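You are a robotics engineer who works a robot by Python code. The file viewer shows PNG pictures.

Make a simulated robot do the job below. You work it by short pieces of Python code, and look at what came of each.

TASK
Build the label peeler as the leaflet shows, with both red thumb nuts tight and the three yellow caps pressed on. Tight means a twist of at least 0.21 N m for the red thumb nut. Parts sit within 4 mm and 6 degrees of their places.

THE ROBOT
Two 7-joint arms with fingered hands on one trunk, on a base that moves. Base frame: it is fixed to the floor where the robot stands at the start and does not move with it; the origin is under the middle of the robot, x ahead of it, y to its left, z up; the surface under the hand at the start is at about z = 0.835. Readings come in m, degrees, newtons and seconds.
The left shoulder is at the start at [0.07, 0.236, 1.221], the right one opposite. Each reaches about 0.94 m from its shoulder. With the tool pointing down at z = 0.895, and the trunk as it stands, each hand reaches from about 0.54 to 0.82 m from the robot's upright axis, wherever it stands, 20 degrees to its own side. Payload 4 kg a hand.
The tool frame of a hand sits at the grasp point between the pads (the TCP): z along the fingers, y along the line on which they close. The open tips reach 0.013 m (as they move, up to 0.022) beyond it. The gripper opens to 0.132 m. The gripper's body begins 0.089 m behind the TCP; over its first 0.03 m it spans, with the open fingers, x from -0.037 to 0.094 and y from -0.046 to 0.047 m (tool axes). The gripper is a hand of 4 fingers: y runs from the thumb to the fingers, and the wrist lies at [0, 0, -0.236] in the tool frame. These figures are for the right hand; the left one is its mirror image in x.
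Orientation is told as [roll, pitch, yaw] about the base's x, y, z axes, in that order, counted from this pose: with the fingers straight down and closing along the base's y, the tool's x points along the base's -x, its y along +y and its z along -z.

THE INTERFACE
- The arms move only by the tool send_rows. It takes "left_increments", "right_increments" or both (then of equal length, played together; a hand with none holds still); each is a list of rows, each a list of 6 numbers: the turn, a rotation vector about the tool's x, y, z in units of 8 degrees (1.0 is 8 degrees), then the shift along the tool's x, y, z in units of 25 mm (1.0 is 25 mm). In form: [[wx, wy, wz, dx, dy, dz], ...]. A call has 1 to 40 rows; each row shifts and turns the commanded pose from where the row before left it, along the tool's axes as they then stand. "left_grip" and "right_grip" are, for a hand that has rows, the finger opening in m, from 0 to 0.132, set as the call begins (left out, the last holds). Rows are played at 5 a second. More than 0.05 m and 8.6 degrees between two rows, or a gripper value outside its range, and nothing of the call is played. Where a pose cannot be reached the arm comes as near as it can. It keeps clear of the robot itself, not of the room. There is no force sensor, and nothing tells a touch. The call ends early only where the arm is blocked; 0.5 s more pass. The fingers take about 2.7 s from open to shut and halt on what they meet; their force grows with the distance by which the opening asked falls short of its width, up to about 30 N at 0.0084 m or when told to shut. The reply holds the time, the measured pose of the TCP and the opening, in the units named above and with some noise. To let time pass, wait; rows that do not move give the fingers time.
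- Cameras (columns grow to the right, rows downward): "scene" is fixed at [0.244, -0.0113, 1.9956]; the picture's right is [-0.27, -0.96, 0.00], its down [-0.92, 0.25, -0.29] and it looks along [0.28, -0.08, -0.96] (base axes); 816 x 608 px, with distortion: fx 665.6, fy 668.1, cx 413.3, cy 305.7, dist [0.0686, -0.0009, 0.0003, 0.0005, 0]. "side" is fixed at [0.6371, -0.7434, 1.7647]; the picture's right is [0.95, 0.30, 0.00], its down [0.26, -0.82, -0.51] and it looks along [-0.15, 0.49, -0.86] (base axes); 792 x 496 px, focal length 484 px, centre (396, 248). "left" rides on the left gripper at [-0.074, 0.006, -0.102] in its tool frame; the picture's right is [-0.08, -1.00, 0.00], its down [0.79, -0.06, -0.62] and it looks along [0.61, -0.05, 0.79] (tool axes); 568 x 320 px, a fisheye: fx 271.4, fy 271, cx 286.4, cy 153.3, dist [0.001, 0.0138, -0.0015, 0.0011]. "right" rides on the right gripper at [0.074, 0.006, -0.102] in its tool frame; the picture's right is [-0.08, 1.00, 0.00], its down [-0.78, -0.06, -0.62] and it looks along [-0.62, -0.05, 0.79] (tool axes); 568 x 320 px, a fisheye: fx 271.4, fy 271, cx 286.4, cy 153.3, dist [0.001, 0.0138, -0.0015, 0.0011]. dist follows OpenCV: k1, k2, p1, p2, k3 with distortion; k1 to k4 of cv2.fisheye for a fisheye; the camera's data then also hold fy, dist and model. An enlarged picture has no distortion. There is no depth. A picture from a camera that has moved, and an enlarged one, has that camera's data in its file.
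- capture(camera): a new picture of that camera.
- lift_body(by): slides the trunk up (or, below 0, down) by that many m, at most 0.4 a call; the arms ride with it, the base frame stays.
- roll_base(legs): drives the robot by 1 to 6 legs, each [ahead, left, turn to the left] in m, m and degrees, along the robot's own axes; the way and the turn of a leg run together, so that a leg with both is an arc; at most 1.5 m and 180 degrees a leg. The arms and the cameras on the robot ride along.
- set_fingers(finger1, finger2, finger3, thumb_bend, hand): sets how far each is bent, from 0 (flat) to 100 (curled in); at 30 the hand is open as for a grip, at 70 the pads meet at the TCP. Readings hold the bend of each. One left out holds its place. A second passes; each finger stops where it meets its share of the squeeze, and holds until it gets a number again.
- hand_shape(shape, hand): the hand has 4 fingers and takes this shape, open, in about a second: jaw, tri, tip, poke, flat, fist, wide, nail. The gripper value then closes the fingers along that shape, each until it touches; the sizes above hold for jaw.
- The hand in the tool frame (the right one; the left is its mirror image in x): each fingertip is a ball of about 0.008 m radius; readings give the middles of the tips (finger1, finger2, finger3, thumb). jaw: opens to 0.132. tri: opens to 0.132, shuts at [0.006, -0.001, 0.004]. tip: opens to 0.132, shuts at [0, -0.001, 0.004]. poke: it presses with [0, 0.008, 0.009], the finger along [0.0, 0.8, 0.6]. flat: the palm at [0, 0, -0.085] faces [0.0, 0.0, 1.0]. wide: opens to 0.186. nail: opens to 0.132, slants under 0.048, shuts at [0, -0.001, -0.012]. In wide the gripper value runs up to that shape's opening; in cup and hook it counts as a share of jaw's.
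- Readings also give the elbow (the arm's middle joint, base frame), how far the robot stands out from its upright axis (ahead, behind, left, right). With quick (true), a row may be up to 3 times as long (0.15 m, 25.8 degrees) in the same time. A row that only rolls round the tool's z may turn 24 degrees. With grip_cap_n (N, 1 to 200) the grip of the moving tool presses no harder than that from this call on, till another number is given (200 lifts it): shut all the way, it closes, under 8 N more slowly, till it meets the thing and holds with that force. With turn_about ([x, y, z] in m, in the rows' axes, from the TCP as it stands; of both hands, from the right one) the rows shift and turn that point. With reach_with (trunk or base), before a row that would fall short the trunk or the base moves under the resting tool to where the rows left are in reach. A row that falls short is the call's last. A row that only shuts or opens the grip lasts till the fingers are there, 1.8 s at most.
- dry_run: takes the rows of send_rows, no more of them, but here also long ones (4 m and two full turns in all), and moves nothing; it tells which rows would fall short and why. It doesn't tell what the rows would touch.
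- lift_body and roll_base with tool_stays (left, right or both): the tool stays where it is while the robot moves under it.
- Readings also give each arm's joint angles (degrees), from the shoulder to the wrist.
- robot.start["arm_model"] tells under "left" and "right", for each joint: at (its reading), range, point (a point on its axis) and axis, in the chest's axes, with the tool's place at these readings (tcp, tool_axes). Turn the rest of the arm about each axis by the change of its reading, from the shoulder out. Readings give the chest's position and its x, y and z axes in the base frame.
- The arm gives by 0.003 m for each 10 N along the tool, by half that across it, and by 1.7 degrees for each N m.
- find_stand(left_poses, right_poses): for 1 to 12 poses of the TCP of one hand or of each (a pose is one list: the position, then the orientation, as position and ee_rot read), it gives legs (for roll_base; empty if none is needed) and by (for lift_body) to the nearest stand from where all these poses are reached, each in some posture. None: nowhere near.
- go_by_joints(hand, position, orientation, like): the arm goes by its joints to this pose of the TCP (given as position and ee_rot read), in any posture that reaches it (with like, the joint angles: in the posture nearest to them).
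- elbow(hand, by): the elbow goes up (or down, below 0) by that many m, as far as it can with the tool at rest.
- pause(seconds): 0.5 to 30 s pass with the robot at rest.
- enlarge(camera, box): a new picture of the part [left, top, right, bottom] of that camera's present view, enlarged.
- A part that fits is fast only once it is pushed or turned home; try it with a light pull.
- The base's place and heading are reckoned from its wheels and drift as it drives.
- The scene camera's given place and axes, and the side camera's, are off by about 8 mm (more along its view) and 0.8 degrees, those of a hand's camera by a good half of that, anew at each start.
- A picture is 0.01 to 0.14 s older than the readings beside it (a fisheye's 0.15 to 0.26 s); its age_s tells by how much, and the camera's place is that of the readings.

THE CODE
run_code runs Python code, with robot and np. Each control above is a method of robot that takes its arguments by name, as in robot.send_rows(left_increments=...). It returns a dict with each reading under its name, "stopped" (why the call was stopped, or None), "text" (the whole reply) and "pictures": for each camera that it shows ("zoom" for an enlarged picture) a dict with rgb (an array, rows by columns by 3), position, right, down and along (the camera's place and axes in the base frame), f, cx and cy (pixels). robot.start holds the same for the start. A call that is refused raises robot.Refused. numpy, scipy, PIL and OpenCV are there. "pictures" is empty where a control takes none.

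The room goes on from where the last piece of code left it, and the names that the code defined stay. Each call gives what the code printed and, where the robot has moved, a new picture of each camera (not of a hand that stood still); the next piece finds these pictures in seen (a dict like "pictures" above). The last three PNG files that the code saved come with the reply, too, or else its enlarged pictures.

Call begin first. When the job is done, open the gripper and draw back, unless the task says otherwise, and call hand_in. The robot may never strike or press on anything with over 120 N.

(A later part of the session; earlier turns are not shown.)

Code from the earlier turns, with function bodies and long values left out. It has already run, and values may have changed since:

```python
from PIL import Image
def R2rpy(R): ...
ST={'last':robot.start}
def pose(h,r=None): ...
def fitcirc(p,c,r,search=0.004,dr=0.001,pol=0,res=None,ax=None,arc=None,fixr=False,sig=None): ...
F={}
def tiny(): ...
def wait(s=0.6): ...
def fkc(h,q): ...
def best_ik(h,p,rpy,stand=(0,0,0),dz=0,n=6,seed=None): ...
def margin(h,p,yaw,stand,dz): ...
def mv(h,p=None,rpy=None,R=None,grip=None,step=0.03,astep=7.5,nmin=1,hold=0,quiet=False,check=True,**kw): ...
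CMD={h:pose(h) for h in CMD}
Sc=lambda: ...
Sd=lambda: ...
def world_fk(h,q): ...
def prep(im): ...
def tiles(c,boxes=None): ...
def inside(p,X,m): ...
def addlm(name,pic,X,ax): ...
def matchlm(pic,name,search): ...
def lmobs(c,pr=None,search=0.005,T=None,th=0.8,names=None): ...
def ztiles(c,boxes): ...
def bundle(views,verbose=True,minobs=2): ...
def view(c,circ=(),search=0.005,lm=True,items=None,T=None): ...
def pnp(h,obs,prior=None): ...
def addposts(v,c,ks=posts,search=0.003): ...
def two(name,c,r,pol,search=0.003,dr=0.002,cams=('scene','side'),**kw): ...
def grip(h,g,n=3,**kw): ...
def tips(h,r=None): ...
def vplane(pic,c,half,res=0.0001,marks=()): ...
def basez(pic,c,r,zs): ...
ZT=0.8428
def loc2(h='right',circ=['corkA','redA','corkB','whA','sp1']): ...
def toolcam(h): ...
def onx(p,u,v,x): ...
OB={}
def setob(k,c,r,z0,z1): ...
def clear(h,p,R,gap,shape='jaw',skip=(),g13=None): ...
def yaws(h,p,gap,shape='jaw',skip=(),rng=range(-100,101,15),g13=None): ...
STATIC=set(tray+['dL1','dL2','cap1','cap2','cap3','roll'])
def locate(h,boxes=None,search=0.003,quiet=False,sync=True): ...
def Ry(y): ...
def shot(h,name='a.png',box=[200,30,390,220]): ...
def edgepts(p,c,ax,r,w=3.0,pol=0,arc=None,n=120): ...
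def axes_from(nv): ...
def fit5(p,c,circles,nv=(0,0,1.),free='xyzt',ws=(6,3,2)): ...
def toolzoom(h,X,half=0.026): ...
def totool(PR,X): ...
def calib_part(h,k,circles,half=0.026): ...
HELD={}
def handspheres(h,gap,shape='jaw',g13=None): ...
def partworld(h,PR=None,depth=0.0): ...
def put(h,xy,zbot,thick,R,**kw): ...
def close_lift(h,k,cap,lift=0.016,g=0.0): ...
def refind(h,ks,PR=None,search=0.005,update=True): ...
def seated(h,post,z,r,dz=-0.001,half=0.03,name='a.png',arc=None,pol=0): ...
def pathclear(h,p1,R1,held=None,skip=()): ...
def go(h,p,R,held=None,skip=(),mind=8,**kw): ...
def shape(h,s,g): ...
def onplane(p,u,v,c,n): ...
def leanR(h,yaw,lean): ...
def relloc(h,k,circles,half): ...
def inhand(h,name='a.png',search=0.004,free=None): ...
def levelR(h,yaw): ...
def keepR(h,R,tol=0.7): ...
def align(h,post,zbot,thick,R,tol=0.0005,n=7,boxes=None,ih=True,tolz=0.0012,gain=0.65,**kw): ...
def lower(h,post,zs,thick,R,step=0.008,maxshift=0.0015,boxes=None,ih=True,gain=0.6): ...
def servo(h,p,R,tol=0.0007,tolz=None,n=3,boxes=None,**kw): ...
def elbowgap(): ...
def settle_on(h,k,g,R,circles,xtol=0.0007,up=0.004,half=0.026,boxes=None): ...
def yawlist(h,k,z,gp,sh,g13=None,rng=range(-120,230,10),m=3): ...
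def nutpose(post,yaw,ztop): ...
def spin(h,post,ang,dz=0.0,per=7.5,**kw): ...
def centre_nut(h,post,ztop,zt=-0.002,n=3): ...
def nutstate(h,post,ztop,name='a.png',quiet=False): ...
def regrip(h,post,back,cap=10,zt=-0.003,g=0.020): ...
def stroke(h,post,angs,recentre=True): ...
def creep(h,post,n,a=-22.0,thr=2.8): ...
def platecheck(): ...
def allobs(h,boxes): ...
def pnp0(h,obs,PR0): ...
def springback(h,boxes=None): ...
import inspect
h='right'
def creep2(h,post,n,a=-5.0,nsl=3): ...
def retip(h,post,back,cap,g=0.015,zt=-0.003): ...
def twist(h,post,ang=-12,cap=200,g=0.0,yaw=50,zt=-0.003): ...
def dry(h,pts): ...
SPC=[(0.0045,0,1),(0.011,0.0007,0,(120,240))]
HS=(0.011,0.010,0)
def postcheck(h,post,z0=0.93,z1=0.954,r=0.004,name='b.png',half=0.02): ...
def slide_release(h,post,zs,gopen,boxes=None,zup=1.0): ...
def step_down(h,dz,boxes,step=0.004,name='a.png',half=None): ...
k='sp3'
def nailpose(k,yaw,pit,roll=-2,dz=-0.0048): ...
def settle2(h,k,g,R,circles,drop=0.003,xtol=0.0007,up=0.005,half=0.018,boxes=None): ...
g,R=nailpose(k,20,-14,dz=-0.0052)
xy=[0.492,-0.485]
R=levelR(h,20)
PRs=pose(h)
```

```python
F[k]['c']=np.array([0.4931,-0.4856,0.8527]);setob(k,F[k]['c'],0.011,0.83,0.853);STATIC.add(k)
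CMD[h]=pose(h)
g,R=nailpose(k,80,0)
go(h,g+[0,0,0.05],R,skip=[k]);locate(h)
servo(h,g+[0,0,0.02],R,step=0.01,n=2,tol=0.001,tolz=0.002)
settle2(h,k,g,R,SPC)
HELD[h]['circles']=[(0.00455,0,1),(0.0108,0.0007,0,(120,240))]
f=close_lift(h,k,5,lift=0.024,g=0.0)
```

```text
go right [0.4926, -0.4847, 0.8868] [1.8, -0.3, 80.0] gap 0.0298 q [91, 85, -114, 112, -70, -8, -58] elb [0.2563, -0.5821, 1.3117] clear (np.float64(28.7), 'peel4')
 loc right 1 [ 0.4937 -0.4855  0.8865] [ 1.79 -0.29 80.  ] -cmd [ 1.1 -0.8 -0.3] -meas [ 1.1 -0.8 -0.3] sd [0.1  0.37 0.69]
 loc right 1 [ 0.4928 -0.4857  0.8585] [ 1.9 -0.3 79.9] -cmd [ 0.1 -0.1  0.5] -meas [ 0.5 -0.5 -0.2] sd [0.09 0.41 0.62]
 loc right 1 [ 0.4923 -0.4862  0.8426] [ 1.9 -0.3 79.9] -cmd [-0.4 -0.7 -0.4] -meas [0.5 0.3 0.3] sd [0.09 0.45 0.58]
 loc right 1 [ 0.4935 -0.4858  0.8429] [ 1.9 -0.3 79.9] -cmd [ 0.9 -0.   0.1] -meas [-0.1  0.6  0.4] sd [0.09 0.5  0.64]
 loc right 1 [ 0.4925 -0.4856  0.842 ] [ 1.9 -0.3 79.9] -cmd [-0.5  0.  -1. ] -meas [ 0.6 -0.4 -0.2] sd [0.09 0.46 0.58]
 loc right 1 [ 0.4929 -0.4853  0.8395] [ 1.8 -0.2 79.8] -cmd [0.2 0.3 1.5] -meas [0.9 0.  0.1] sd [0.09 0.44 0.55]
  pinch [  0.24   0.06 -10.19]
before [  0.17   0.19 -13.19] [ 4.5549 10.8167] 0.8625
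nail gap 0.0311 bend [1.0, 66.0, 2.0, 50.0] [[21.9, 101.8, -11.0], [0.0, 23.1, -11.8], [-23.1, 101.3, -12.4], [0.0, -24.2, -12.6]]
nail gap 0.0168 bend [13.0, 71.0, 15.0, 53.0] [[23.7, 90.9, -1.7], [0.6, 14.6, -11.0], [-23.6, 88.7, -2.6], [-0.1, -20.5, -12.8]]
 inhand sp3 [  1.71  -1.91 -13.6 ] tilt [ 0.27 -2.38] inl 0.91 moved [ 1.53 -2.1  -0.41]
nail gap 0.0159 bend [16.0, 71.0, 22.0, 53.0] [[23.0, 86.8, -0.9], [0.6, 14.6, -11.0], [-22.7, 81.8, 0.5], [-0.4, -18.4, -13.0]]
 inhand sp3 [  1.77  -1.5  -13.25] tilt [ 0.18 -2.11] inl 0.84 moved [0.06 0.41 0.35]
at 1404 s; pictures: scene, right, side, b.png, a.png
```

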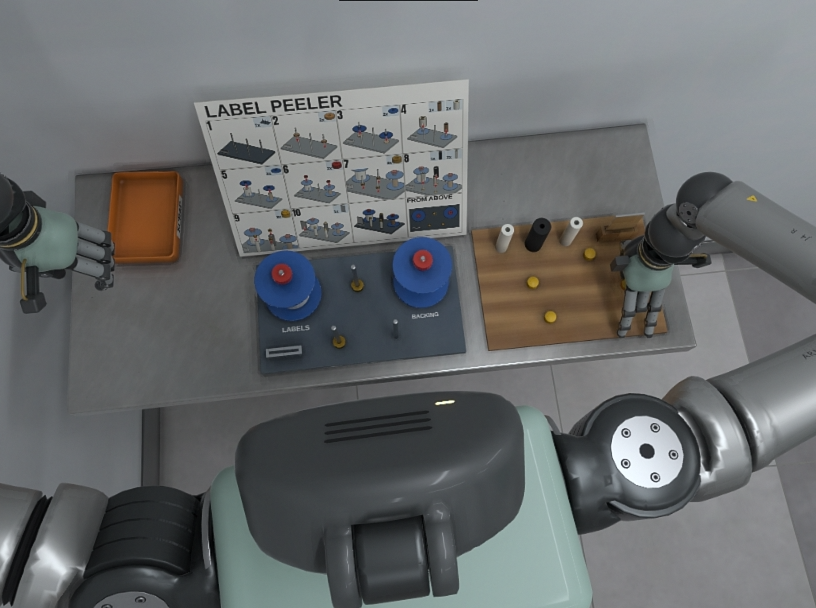

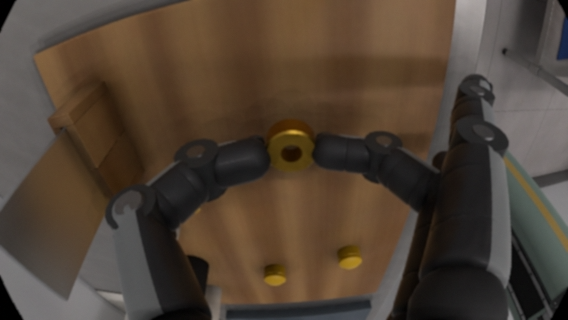

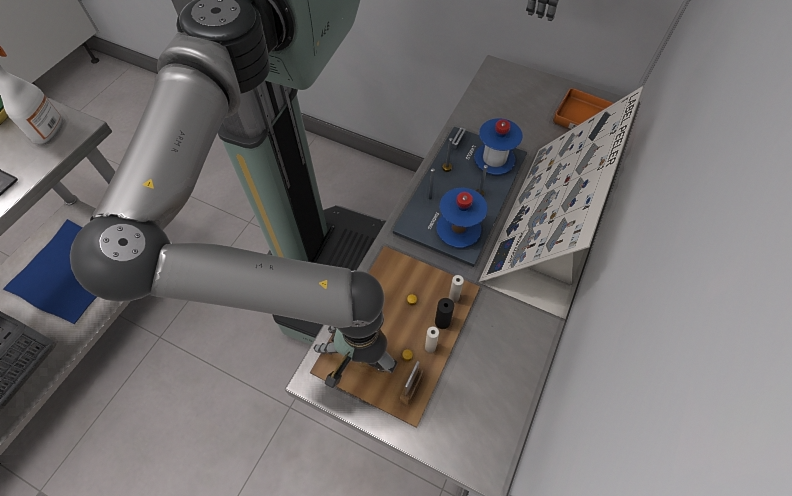

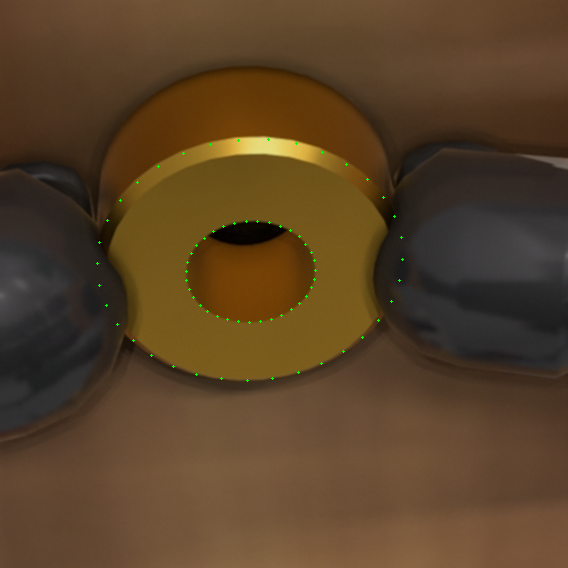

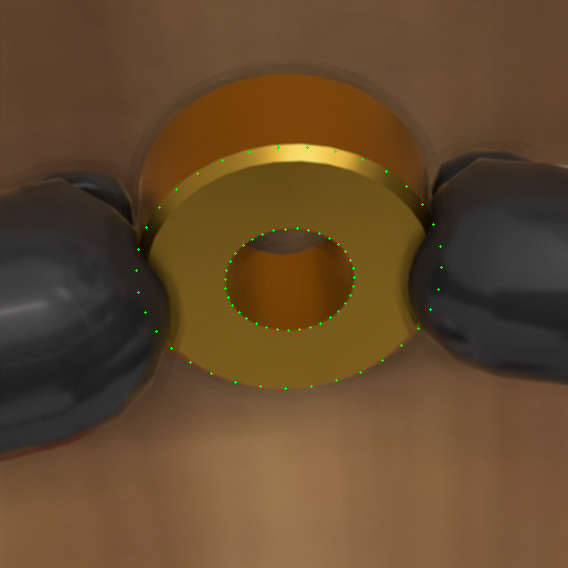

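```python
del OB[k];Rk=CMD[h][1]
go(h,CMD[h][0]+[0,0,0.03],Rk,held=HS,step=0.015);inhand(h)
go(h,np.array([0.50,-0.37,0.93]),Rk,held=HS,step=0.02)
go(h,np.array([0.53,-0.28,1.01]),Ry(90),held=HS,step=0.02)
post='P2';yw=100;R=levelR(h,yw)
go(h,put(h,F[post]['c'][:2],1.01,0.010,R),R,held=HS,step=0.025)
go(h,put(h,F[post]['c'][:2],0.985,0.010,R),R,held=HS,step=0.015,skip=[post])
BOXS=[[20,0,220,200],[20,130,220,320],[150,130,350,320]]
align(h,post,0.974,0.010,R,n=1,boxes=BOXS);postcheck(h,post)
```

```text
go right [0.4938, -0.4864, 0.8914] [2.1, -0.2, 80.0] gap 0.0159 q [89, 85, -111, 113, -71, -7, -58] elb [0.2565, -0.5822, 1.3127] clear (np.float64(31.2), 'peel4')
 inhand sp3 [  1.86  -1.5  -13.36] tilt [ 0.01 -2.18] inl 0.86 moved [ 0.09 -0.   -0.1 ]
go right [0.4992, -0.3695, 0.9315] [2.1, -0.2, 80.0] gap 0.0159 q [93, 74, -110, 128, -76, -8, -32] elb [0.321, -0.5678, 1.3189] clear (np.float64(29.9), 'peel4')
go right [0.5288, -0.2779, 1.0085] [-0.1, -0.1, 90.0] gap 0.0159 q [113, 57, -118, 135, -75, 2, -18] elb [0.402, -0.5229, 1.3954] clear (np.float64(56.8), 'blk')
go right [0.5143, -0.0674, 1.0079] [2.0, 0.2, 99.9] gap 0.0159 q [107, 18, -107, 128, -71, 8, 5] elb [0.5412, -0.336, 1.4153] clear (np.float64(45.0), 'nutR')
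go right [0.5106, -0.0697, 0.9824] [2.0, 0.2, 99.9] gap 0.0159 q [104, 17, -110, 128, -70, 3, 5] elb [0.5479, -0.3313, 1.3963] clear (np.float64(56.2), 'dR2')
 loc right 17 [ 0.5128 -0.0709  0.9704] [  1.95   0.14 100.04] -cmd [ 0.4 -2.4 -0.3] -meas [ 0.5 -0.8  0.8] sd [0.17 0.19 0.22]
 inhand sp3 [  1.5   -1.58 -13.06] tilt [ 0.36 -2.55] inl 0.71 moved [-0.36 -0.08  0.29]
  err [ 0.45 -2.13 -0.64] lean [ 0.68 -0.39]
at 1417 s; pictures: scene, right, side, a.png, b.png
```

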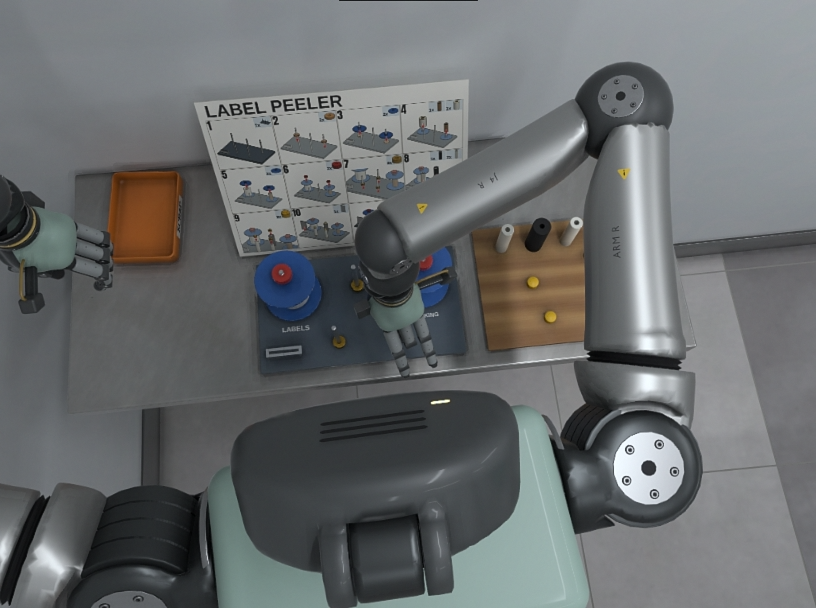

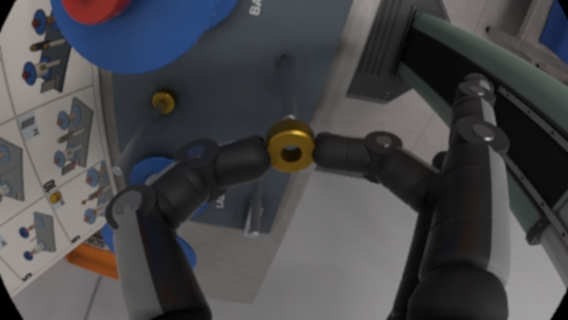

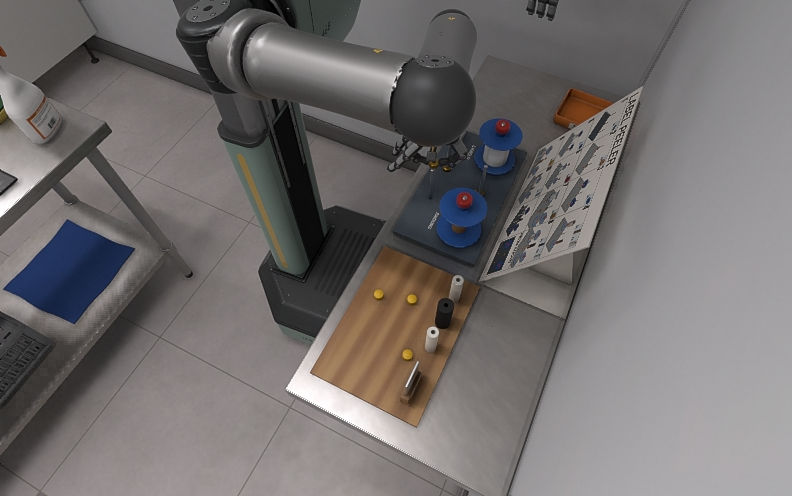

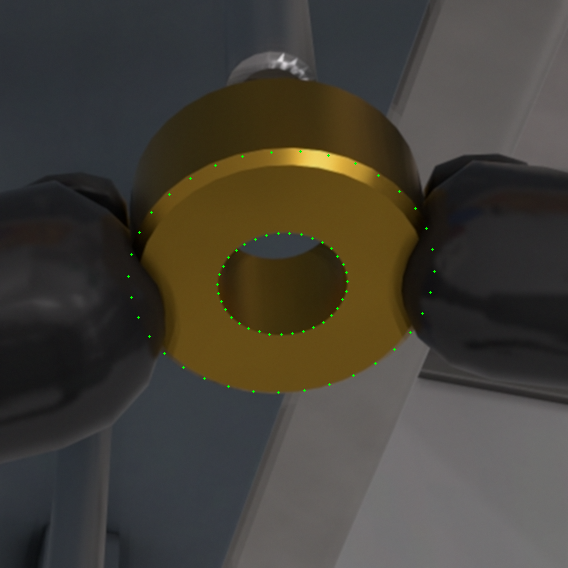

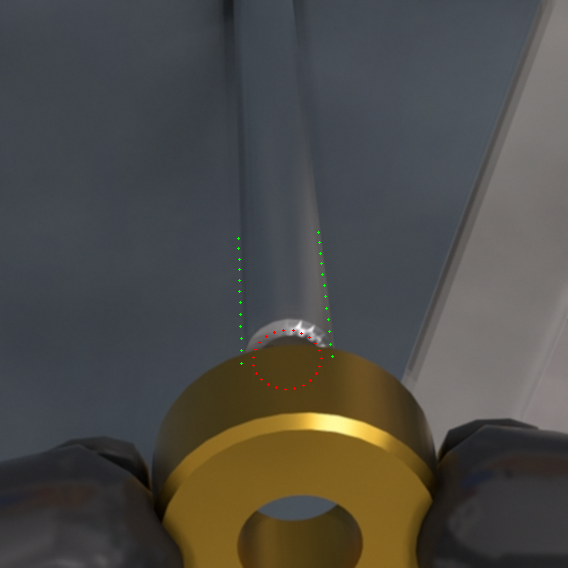

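```python
R=levelR(h,yw)
ok=align(h,post,0.9585,0.010,R,n=8,boxes=BOXS);print(ok)
if ok: step_down(h,0.0065,BOXS)
```

```text
loc right 13 [ 0.5121 -0.0681  0.9551] [  2.73  -0.65 100.02] -cmd [-0.3  0.7 -0.4] -meas [ 0.2 -1.6 -0.5] sd [0.23 0.21 0.23]
 inhand sp3 [  1.49  -1.58 -13.07] tilt [ 0.36 -2.6 ] inl 0.65 moved [-0.02  0.   -0.01]
  err [-0.27  0.69 -0.41] lean [-0.18  0.26]
  err [ 0.34 -0.51  0.01] lean [-0.16  0.28]
  err [ 0.38  0.86 -0.96] lean [-0.17  0.27]
  err [-0.97 -1.05 -0.38] lean [-0.14  0.27]
  err [ 0.17 -0.18  0.02] lean [-0.16  0.27]
True
 loc right 13 [ 0.5119 -0.0702  0.949 ] [  2.73  -0.7  100.09] -cmd [-0.6 -1.2 -0.1] -meas [ 0.   0.4 -0.1] sd [0.24 0.21 0.23]
nail gap 0.0135 bend [16.0, 72.0, 23.0, 54.0] [[23.2, 86.5, -0.2], [0.5, 12.7, -11.7], [-23.5, 81.8, 2.2], [-0.3, -17.2, -12.7]]
at 1425 s; pictures: scene, right, side, a.png
```

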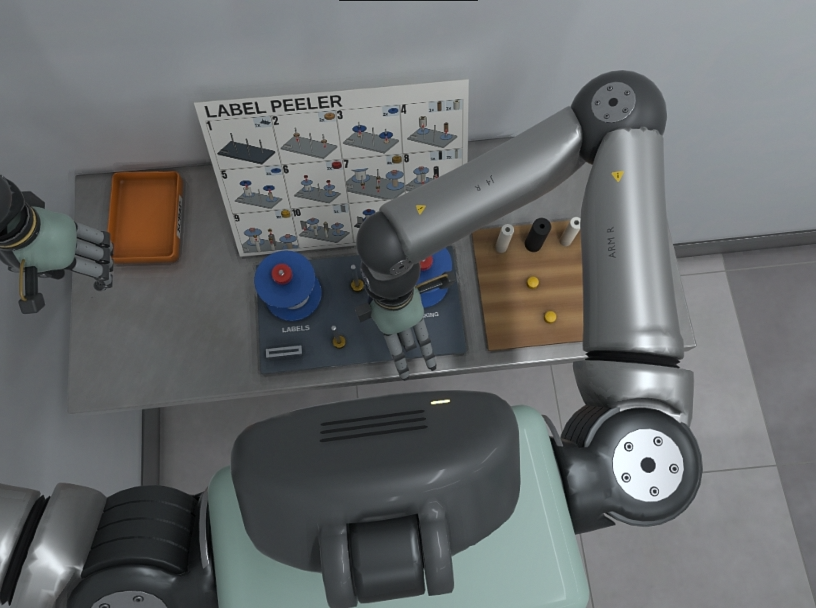

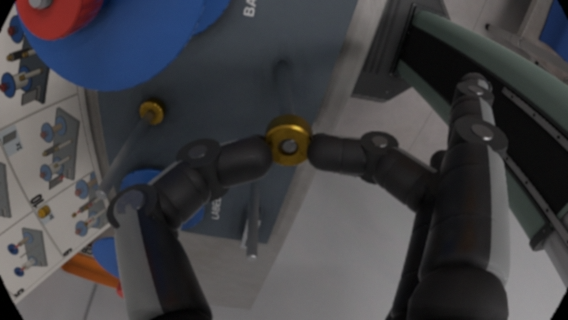

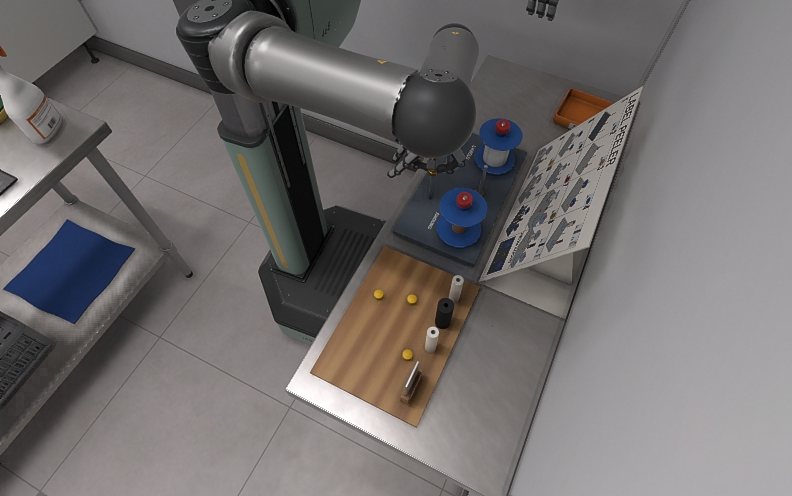

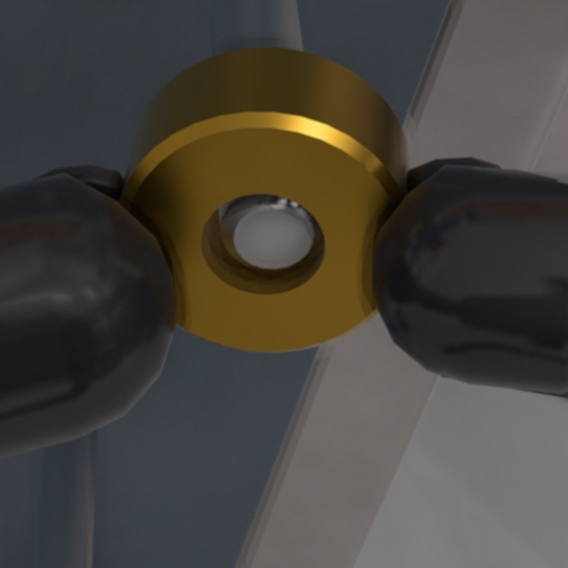

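```python
step_down(h,0.010,BOXS,name='c.png')
slide_release(h,post,[0.92,0.90,0.882],0.028,BOXS)
locate(h,BOXS);seated(h,post,0.8617,0.0109,dz=-0.0007,half=0.02);setob('sp'+post,F[post]['c'],0.011,0.85,0.862)
for k,gp in(('blk',0.046),('whA',0.036),('whB',0.036)):
    print(F[k]);yawlist(h,k,0.912,gp,'jaw',g13=gp-0.024);yawlist(h,k,0.912,gp,'tip')
```

```text
loc right 12 [ 0.5125 -0.0694  0.9398] [  2.74  -0.67 100.06] -cmd [0.6 0.8 0.9] -meas [ 0.6 -1.5  0.4] sd [0.24 0.22 0.24]
nail gap 0.0134 bend [16.0, 72.0, 23.0, 55.0] [[23.2, 86.5, -0.2], [0.8, 13.9, -10.9], [-23.5, 81.8, 2.2], [-0.3, -17.2, -12.7]]
 loc right 12 [ 0.5124 -0.0693  0.919 ] [  2.73  -0.72 100.07] -cmd [-0.1  0.  -1. ] -meas [ 0.3 -0.1  0.2] sd [0.2  0.21 0.18]
(np.float64(25.8), 'dR2') gap 0.0134
 loc right 9 [ 0.512  -0.0695  0.9002] [  2.74  -0.65 100.02] -cmd [-0.6 -0.1  0.2] -meas [-0.5 -1.3  0.2] sd [0.2  0.23 0.2 ]
(np.float64(22.2), 'dR2') gap 0.0129
 loc right 7 [ 0.5125 -0.0687  0.8825] [ 2.74 -0.68 99.99] -cmd [0.2 0.7 0.5] -meas [ 1.1 -1.   0.9] sd [0.21 0.27 0.25]
(np.float64(22.2), 'dR2') gap 0.013
nail gap 0.0278 bend [2.0, 67.0, 2.0, 50.0] [[22.9, 100.0, -10.3], [-0.3, 21.8, -10.5], [-22.4, 102.3, -11.0], [0.4, -24.7, -12.4]]
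go right [0.514, -0.0675, 0.9992] [2.9, -0.6, 100.0] gap 0.0278 q [106, 18, -108, 128, -70, 6, 4] elb [0.5442, -0.3355, 1.4044] clear (np.float64(22.2), 'dR2')
 loc right 15 [ 0.5147 -0.0692  0.9991] [  2.76  -0.67 100.02] -cmd [ 0.7 -1.7 -0.1] -meas [ 0.7 -1.7 -0.1] sd [0.19 0.23 0.37]
seated P2 [-0.47 -0.78  1.95] tilt [-0.25  0.4 ] inl 0.79
{'c': array([ 0.6195, -0.3606,  0.9268]), 'r': 0.0045, 'pol': 1}
blk [(-120, 12.2, 'whB'), (-110, 17.7, 'whB'), (-100, 22.2, 'whB'), (-90, 18.4, 'whA'), (-80, 13.2, 'whA'), (-70, 6.8, 'whA'), (50, 5.8, 'whA'), (60, 12.2, 'whA'), (70, 17.7, 'whA'), (80, 22.2, 'whA'), (90, 18.4, 'whB'), (100, 13.2, 'whB'), (110, 6.8, 'whB')]
blk [(-120, 36.6, 'whB'), (-110, 42.4, 'whA'), (-100, 47.6, 'whA'), (-90, 43.2, 'whB'), (-80, 37.6, 'whA'), (-70, 30.1, 'whA'), (-60, 20.7, 'whA'), (-50, 11.7, 'whA'), (-40, 3.8, 'whA'), (30, 10.5, 'whA'), (40, 19.3, 'whA'), (50, 28.7, 'whA'), (60, 36.6, 'whA'), (70, 42.3, 'whB'), (80, 44.0, 'cap2'), (90, 43.2, 'whA'), (100, 37.6, 'whB'), (110, 30.1, 'whB'), (120, 20.7, 'whB'), (130, 11.8, 'whB'), (140, 3.8, 'whB'), (210, 10.5, 'whB'), (220, 19.2, 'whB')]
{'c': array([ 0.6291, -0.3014,  0.9268]), 'r': 0.0045, 'pol': 1}
whA [(-120, 6.5, 'blk'), (-110, 11.6, 'blk'), (-100, 15.3, 'blk'), (-90, 19.3, 'blk'), (-80, 23.7, 'blk'), (-70, 25.4, 'blk'), (-60, 18.6, 'blk'), (-50, 11.8, 'blk'), (-40, 5.2, 'blk'), (20, 4.2, 'blk'), (30, 10.7, 'blk'), (40, 17.5, 'blk'), (50, 24.3, 'blk'), (60, 24.4, 'blk'), (70, 19.9, 'blk'), (80, 15.9, 'blk'), (90, 12.2, 'blk'), (100, 7.3, 'blk')]
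whA [(-120, 30.6, 'blk'), (-110, 36.5, 'blk'), (-100, 24.9, 'leaflet'), (-90, 9.2, 'leaflet'), (-60, 3.3, 'leaflet'), (20, 4.2, 'blk'), (30, 6.0, 'dR2'), (40, 14.4, 'dR2'), (50, 24.3, 'blk'), (60, 30.7, 'blk'), (70, 35.8, 'blk'), (80, 40.4, 'blk'), (90, 37.3, 'blk'), (100, 31.6, 'blk'), (110, 25.1, 'blk'), (120, 16.2, 'blk'), (130, 7.5, 'blk'), (210, 6.1, 'blk'), (220, 14.9, 'blk')]
{'c': array([ 0.6099, -0.4199,  0.9268]), 'r': 0.0045, 'pol': 1}
whB [(-120, 24.1, 'peel0'), (-110, 19.9, 'blk'), (-100, 15.9, 'blk'), (-90, 12.2, 'blk'), (-80, 7.3, 'blk'), (60, 6.5, 'blk'), (70, 11.6, 'blk'), (80, 15.3, 'blk'), (90, 19.2, 'blk'), (100, 23.7, 'blk'), (110, 19.2, 'peel0'), (120, 12.8, 'peel0'), (130, 7.0, 'peel0'), (140, 4.2, 'peel0'), (200, 4.1, 'peel0'), (210, 6.3, 'peel0'), (220, 11.6, 'peel0')]
whB [(-120, 30.7, 'blk'), (-110, 35.8, 'blk'), (-100, 40.4, 'blk'), (-90, 37.3, 'blk'), (-80, 31.6, 'blk'), (-70, 25.2, 'blk'), (-60, 16.2, 'blk'), (-50, 7.5, 'blk'), (30, 6.1, 'blk'), (40, 14.8, 'blk'), (50, 24.1, 'blk'), (60, 30.6, 'blk'), (70, 36.5, 'blk'), (80, 41.1, 'blk'), (90, 36.5, 'blk'), (100, 31.6, 'blk'), (110, 25.4, 'blk'), (120, 18.6, 'blk'), (130, 11.8, 'blk'), (210, 10.7, 'blk'), (220, 17.5, 'blk')]
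at 1436 s; pictures: scene, right, side, c.png, b.png, a.png
```

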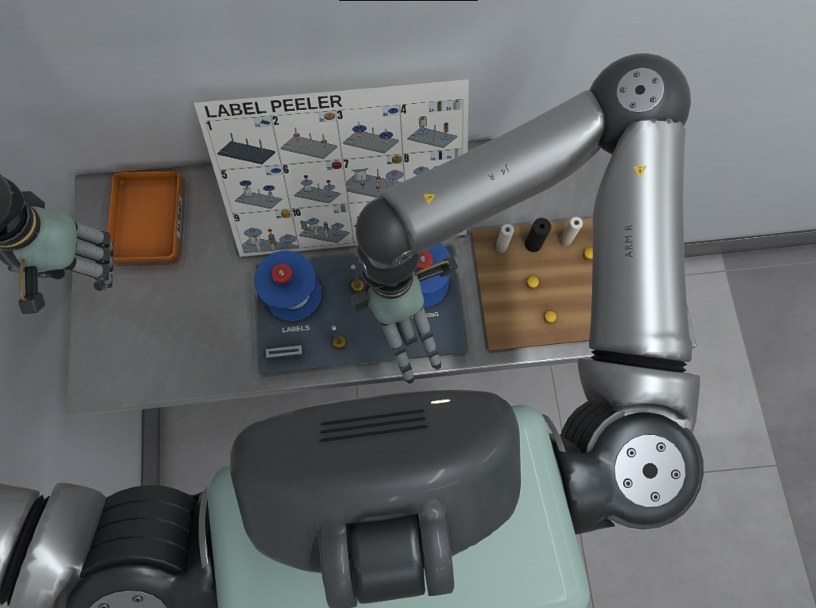

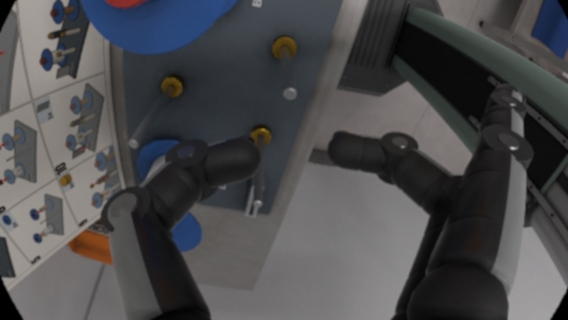

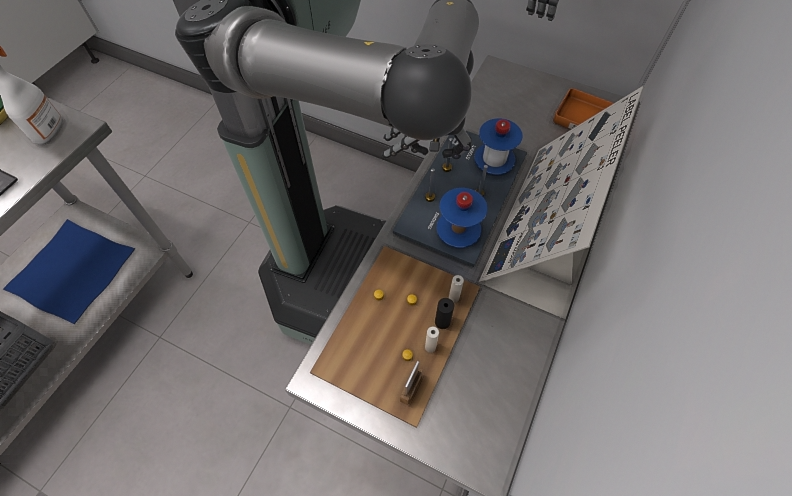

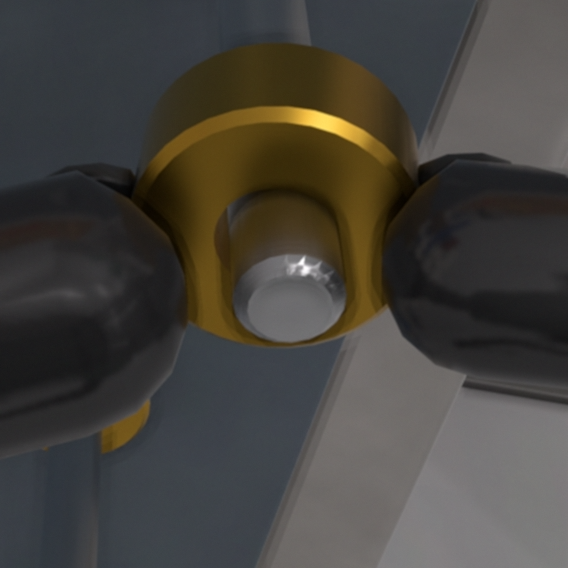

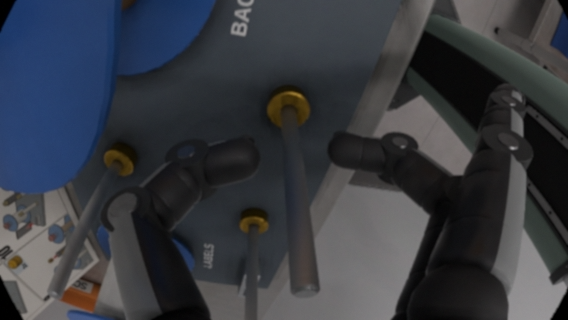

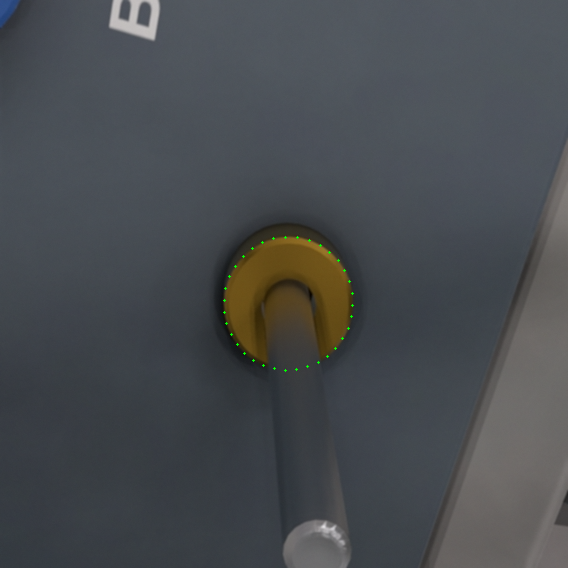

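```python
go(h,CMD[h][0]+[0,0,0.02],CMD[h][1])
shape(h,'tip',0.046);tips(h)
k='blk';R=Ry(80);g=np.array([*F[k]['c'][:2],0.918])+R@[0,0.0007,0]
go(h,np.array([0.58,-0.30,1.02]),R)
go(h,g+[0,0,0.06],R);locate(h)
servo(h,g+[0,0,0.028],R,step=0.012,n=2,tol=0.001,tolz=0.002)
Image.fromarray(toolzoom(h,totool(ST[h],F[k]['c']-[0,0,0.03]),0.04)['rgb']).save('a.png')
```

```text
go right [0.5158, -0.0671, 1.0173] [2.9, -0.6, 100.0] gap 0.0278 q [107, 19, -106, 128, -71, 9, 4] elb [0.5389, -0.343, 1.4167] clear (np.float64(48.2), 'P2')
tip gap 0.0458 bend [1.0, 56.0, 0.0, 56.0] [[22.9, 101.1, -11.3], [0.2, 31.0, 5.1], [-22.8, 103.0, -12.6], [-0.7, -33.5, 3.5]]
go right [0.5751, -0.3032, 1.0216] [0.0, -0.2, 79.9] gap 0.0458 q [117, 56, -122, 126, -74, 7, -17] elb [0.4014, -0.52, 1.4078] clear (np.float64(30.9), 'nutR')
go right [0.6195, -0.3598, 0.9794] [-0.2, 0.4, 80.0] gap 0.0458 q [113, 56, -127, 112, -70, 5, -32] elb [0.4069, -0.5232, 1.3893] clear (np.float64(40.2), 'blk')
 loc right 5 [ 0.6202 -0.3608  0.9788] [-0.    0.44 80.05] -cmd [ 0.7 -1.  -0.6] -meas [ 0.7 -1.  -0.6] sd [0.09 0.12 0.26]
 loc right 3 [ 0.6193 -0.359   0.9454] [-0.08  0.49 80.09] -cmd [ 0.5  1.5 -0.6] -meas [-0.3 -0.5 -0.4] sd [0.06 0.18 0.3 ]
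 loc right 3 [ 0.6186 -0.3596  0.9459] [-0.1  -0.   80.12] -cmd [-0.3  0.4  0. ] -meas [ 0.2 -0.6 -0.2] sd [0.07 0.19 0.3 ]
at 1449 s; pictures: scene, right, side, a.png
```

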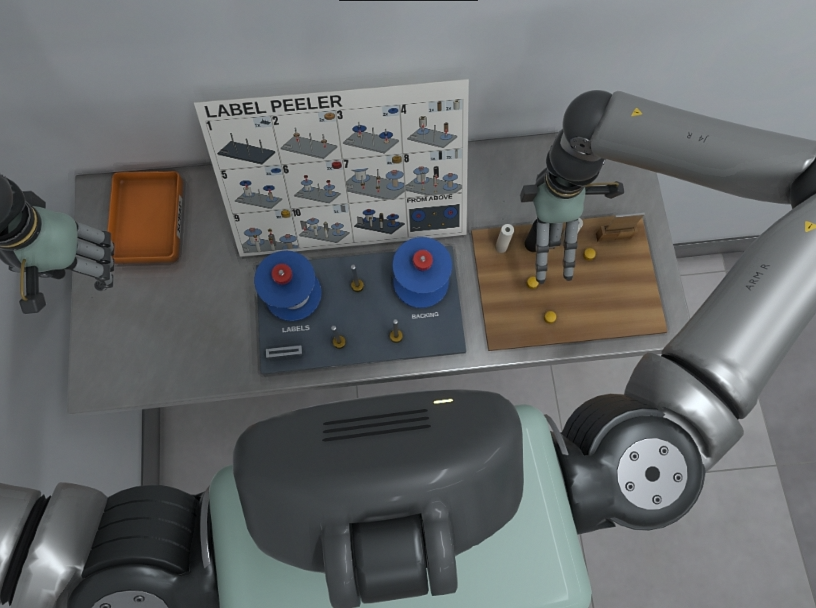

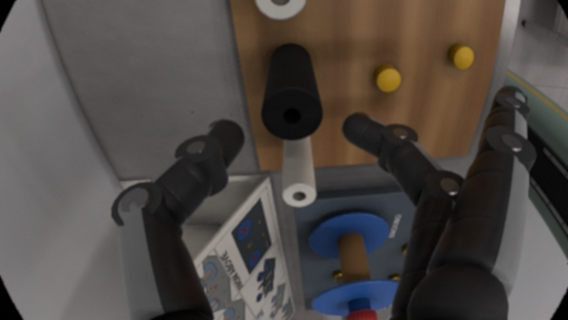

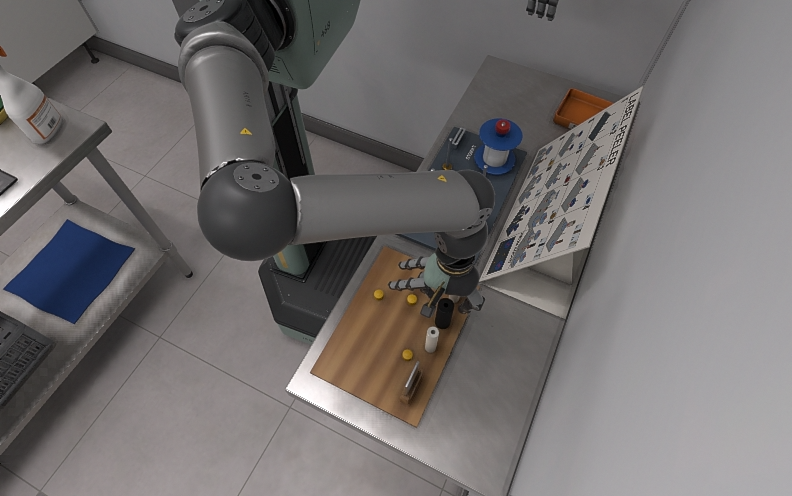

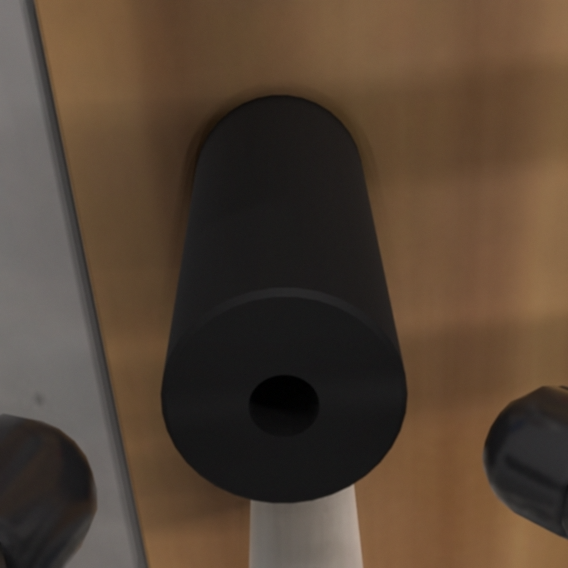

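```python
def calib_tall(h,k,circles,half=0.042,zoff=0.022):
    PR=ST[h];c=totool(PR,F[k]['c']);n=PR[1].T@[0,0,-1.];z=toolzoom(h,c+zoff*n,half)
    f=fit5(z,c,circles,n,free='xr');print('before',(f['c']*1000).round(2),np.array(f['r'])*1000,f['inl']);Image.fromarray(f['vis']).save('c.png')
    HELD[h]=dict(k=k,circles=[(r,)+tuple(cc[1:]) for r,cc in zip(f['r'],circles)],c=f['c'],n=f['n'],half=half,zoff=zoff,free='xzt')
BLK=[(0.0045,0,1),(0.0156,0.0008,0,(120,240)),(0.016,0.083,0,(-70,70))]
servo(h,g+[0,0,0.008],R,step=0.008,n=2,tol=0.0008,tolz=0.002)
servo(h,g,R,step=0.008,n=4,tol=0.0006,tolz=0.0015)
calib_tall(h,k,BLK)
```

```text
loc right 2 [ 0.6194 -0.3605  0.9269] [-0.2  -0.1  80.07] -cmd [ 0.7 -0.   0.9] -meas [-0.1 -0.  -0.3] sd [0.05 0.05 0.12]
 loc right 1 [ 0.6183 -0.3601  0.9168] [-0.2 -0.1 80.1] -cmd [-0.5  0.4 -1.2] -meas [ 0.4 -1.1 -0.6] sd [0.14 0.57 0.75]
 loc right 2 [ 0.6188 -0.3602  0.9181] [-0.2  -0.11 80.08] -cmd [0.2 0.1 0.5] -meas [ 1.3 -1.   0.5] sd [0.05 0.05 0.11]
before [ 0.27 -0.76 -8.71] [ 4.5449 15.8911 16.1689] 0.8888888888888888
at 1453 s; pictures: scene, right, side, c.png
```

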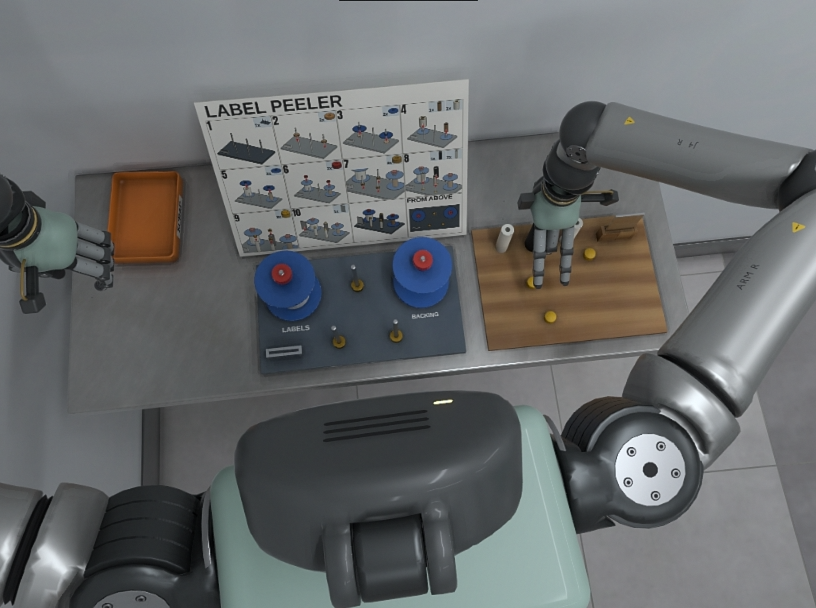

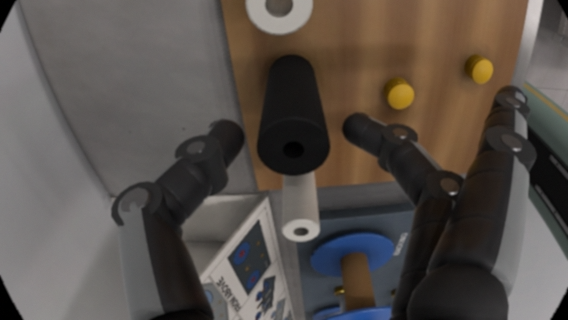

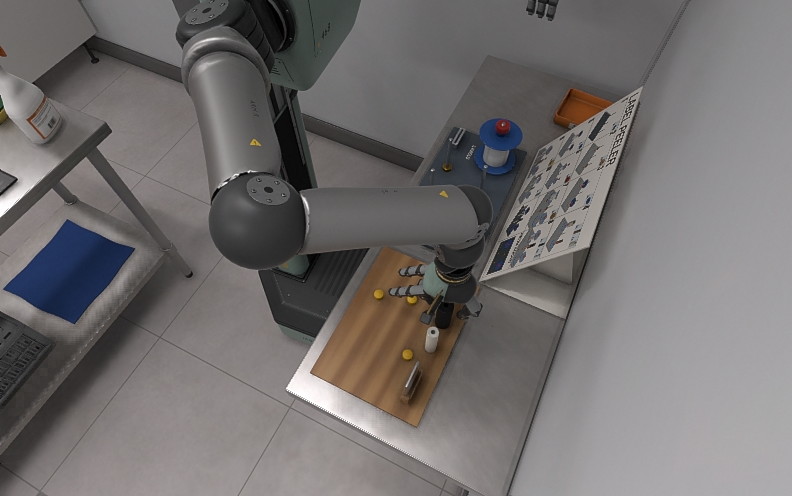

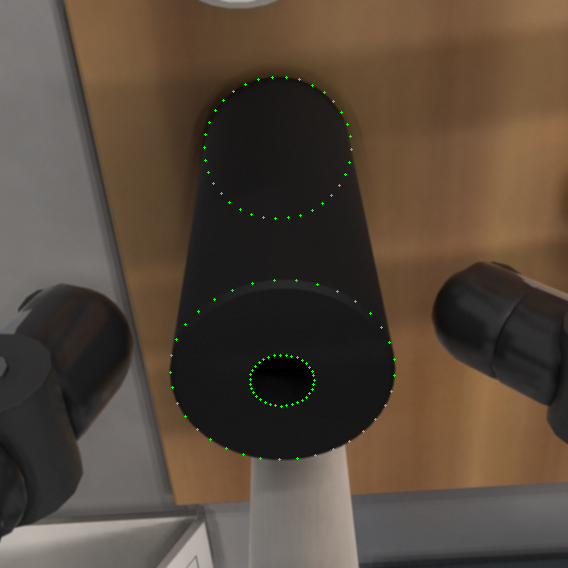

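```python
f=close_lift(h,k,12,lift=0.016,g=0.015)
```

```text
tip gap 0.0273 bend [17.0, 62.0, 20.0, 62.0] [[22.5, 85.2, 0.7], [0.5, 21.0, 5.0], [-23.6, 85.6, 0.9], [0.4, -24.0, 3.8]]
 inhand blk [ 0.6 -0.7 -9. ] tilt [0.05 0.19] inl 0.96 moved [ 0.33  0.06 -0.29]
tip gap 0.0262 bend [24.0, 63.0, 27.0, 62.0] [[23.4, 80.9, 2.9], [0.6, 19.1, 5.0], [-22.7, 77.9, 4.4], [0.2, -22.7, 3.2]]
 inhand blk [ 3.37  0.07 -9.97] tilt [-0.11 -0.49] inl 0.68 moved [ 2.77  0.77 -0.98]
at 1458 s; pictures: scene, right, side, b.png, a.png
```

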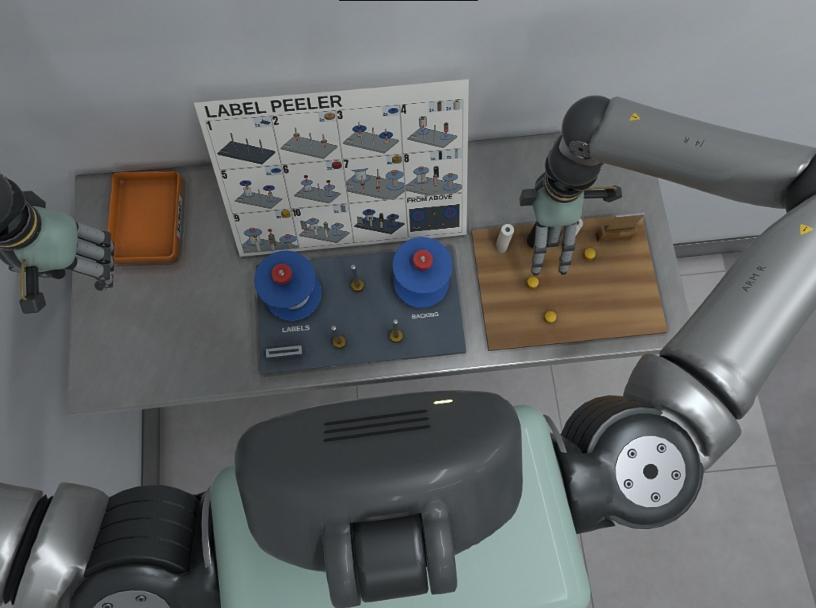

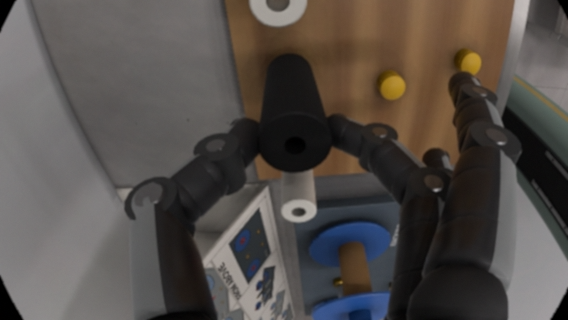

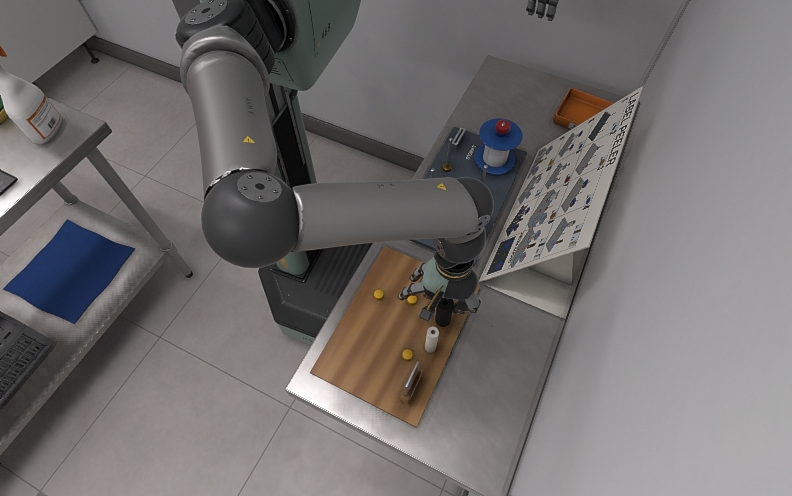

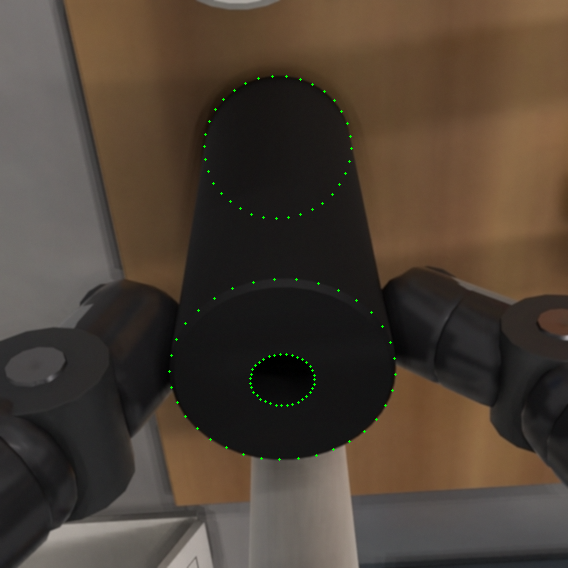

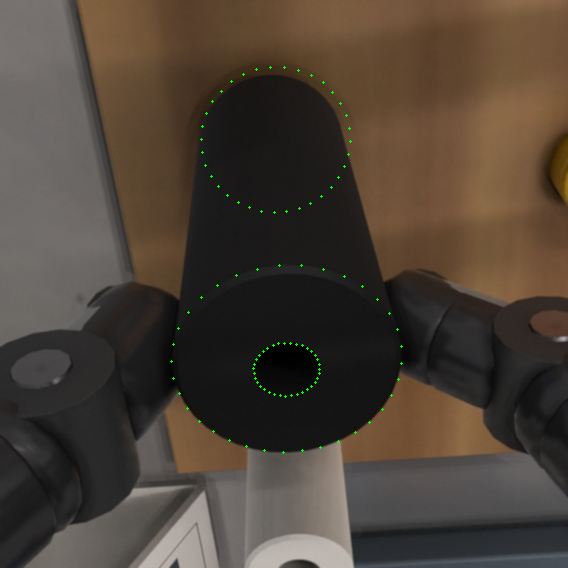

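```python
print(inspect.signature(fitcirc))
_inhand0=inhand
def inhand(h,name='a.png',search=0.004,free=None):
    Hd=HELD[h]
    if not Hd.get('tall'): return _inhand0(h,name,search,free)
    z=toolzoom(h,Hd['c']+Hd['zoff']*Hd['n'],Hd['half']);cc=Hd['circles'];ax=axes_from(Hd['n'])
    f0=fitcirc(z,Hd['c'],cc[0][0],search,cc[0][0]*0.05,cc[0][2],ax=ax)
    f1=fit5(z,f0['c'],cc[:2],Hd['n'],free='xz')
    b=fitcirc(z,f1['c']+cc[2][1]*Hd['n'],cc[2][0],0.008,0.0001,cc[2][2],ax=ax,arc=cc[2][3],fixr=True)
    n=b['c']-f1['c'];n/=np.linalg.norm(n)
    f=fit5(z,f1['c'],cc,n,free='xzt',ws=(4,3,2));db=(f['c']+cc[2][1]*f['n'])-(Hd['c']+cc[2][1]*Hd['n'])
    print(' inhand',Hd['k'],(f['c']*1000).round(2),'tilt',np.degrees(np.arcsin(f['n'][:2])).round(2),'inl %.2f'%f['inl'],'moved',((f['c']-Hd['c'])*1000).round(2),'foot',(db*1000).round(2))
    Hd['c']=f['c'];Hd['n']=f['n'];Image.fromarray(f['vis']).save(name);return f
HELD[h]['tall']=True
inhand(h,'b.png');wait(1.5);inhand(h);tips(h)
```

```text
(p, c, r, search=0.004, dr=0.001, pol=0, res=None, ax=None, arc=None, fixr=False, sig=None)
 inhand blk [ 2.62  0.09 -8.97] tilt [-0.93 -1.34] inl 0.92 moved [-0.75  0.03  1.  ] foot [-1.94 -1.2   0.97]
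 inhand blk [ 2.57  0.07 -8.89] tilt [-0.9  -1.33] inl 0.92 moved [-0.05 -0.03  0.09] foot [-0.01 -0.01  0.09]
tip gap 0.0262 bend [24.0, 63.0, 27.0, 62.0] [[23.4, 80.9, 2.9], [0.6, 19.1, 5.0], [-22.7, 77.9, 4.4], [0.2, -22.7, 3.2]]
at 1459 s; pictures: scene, side, b.png, a.png
```

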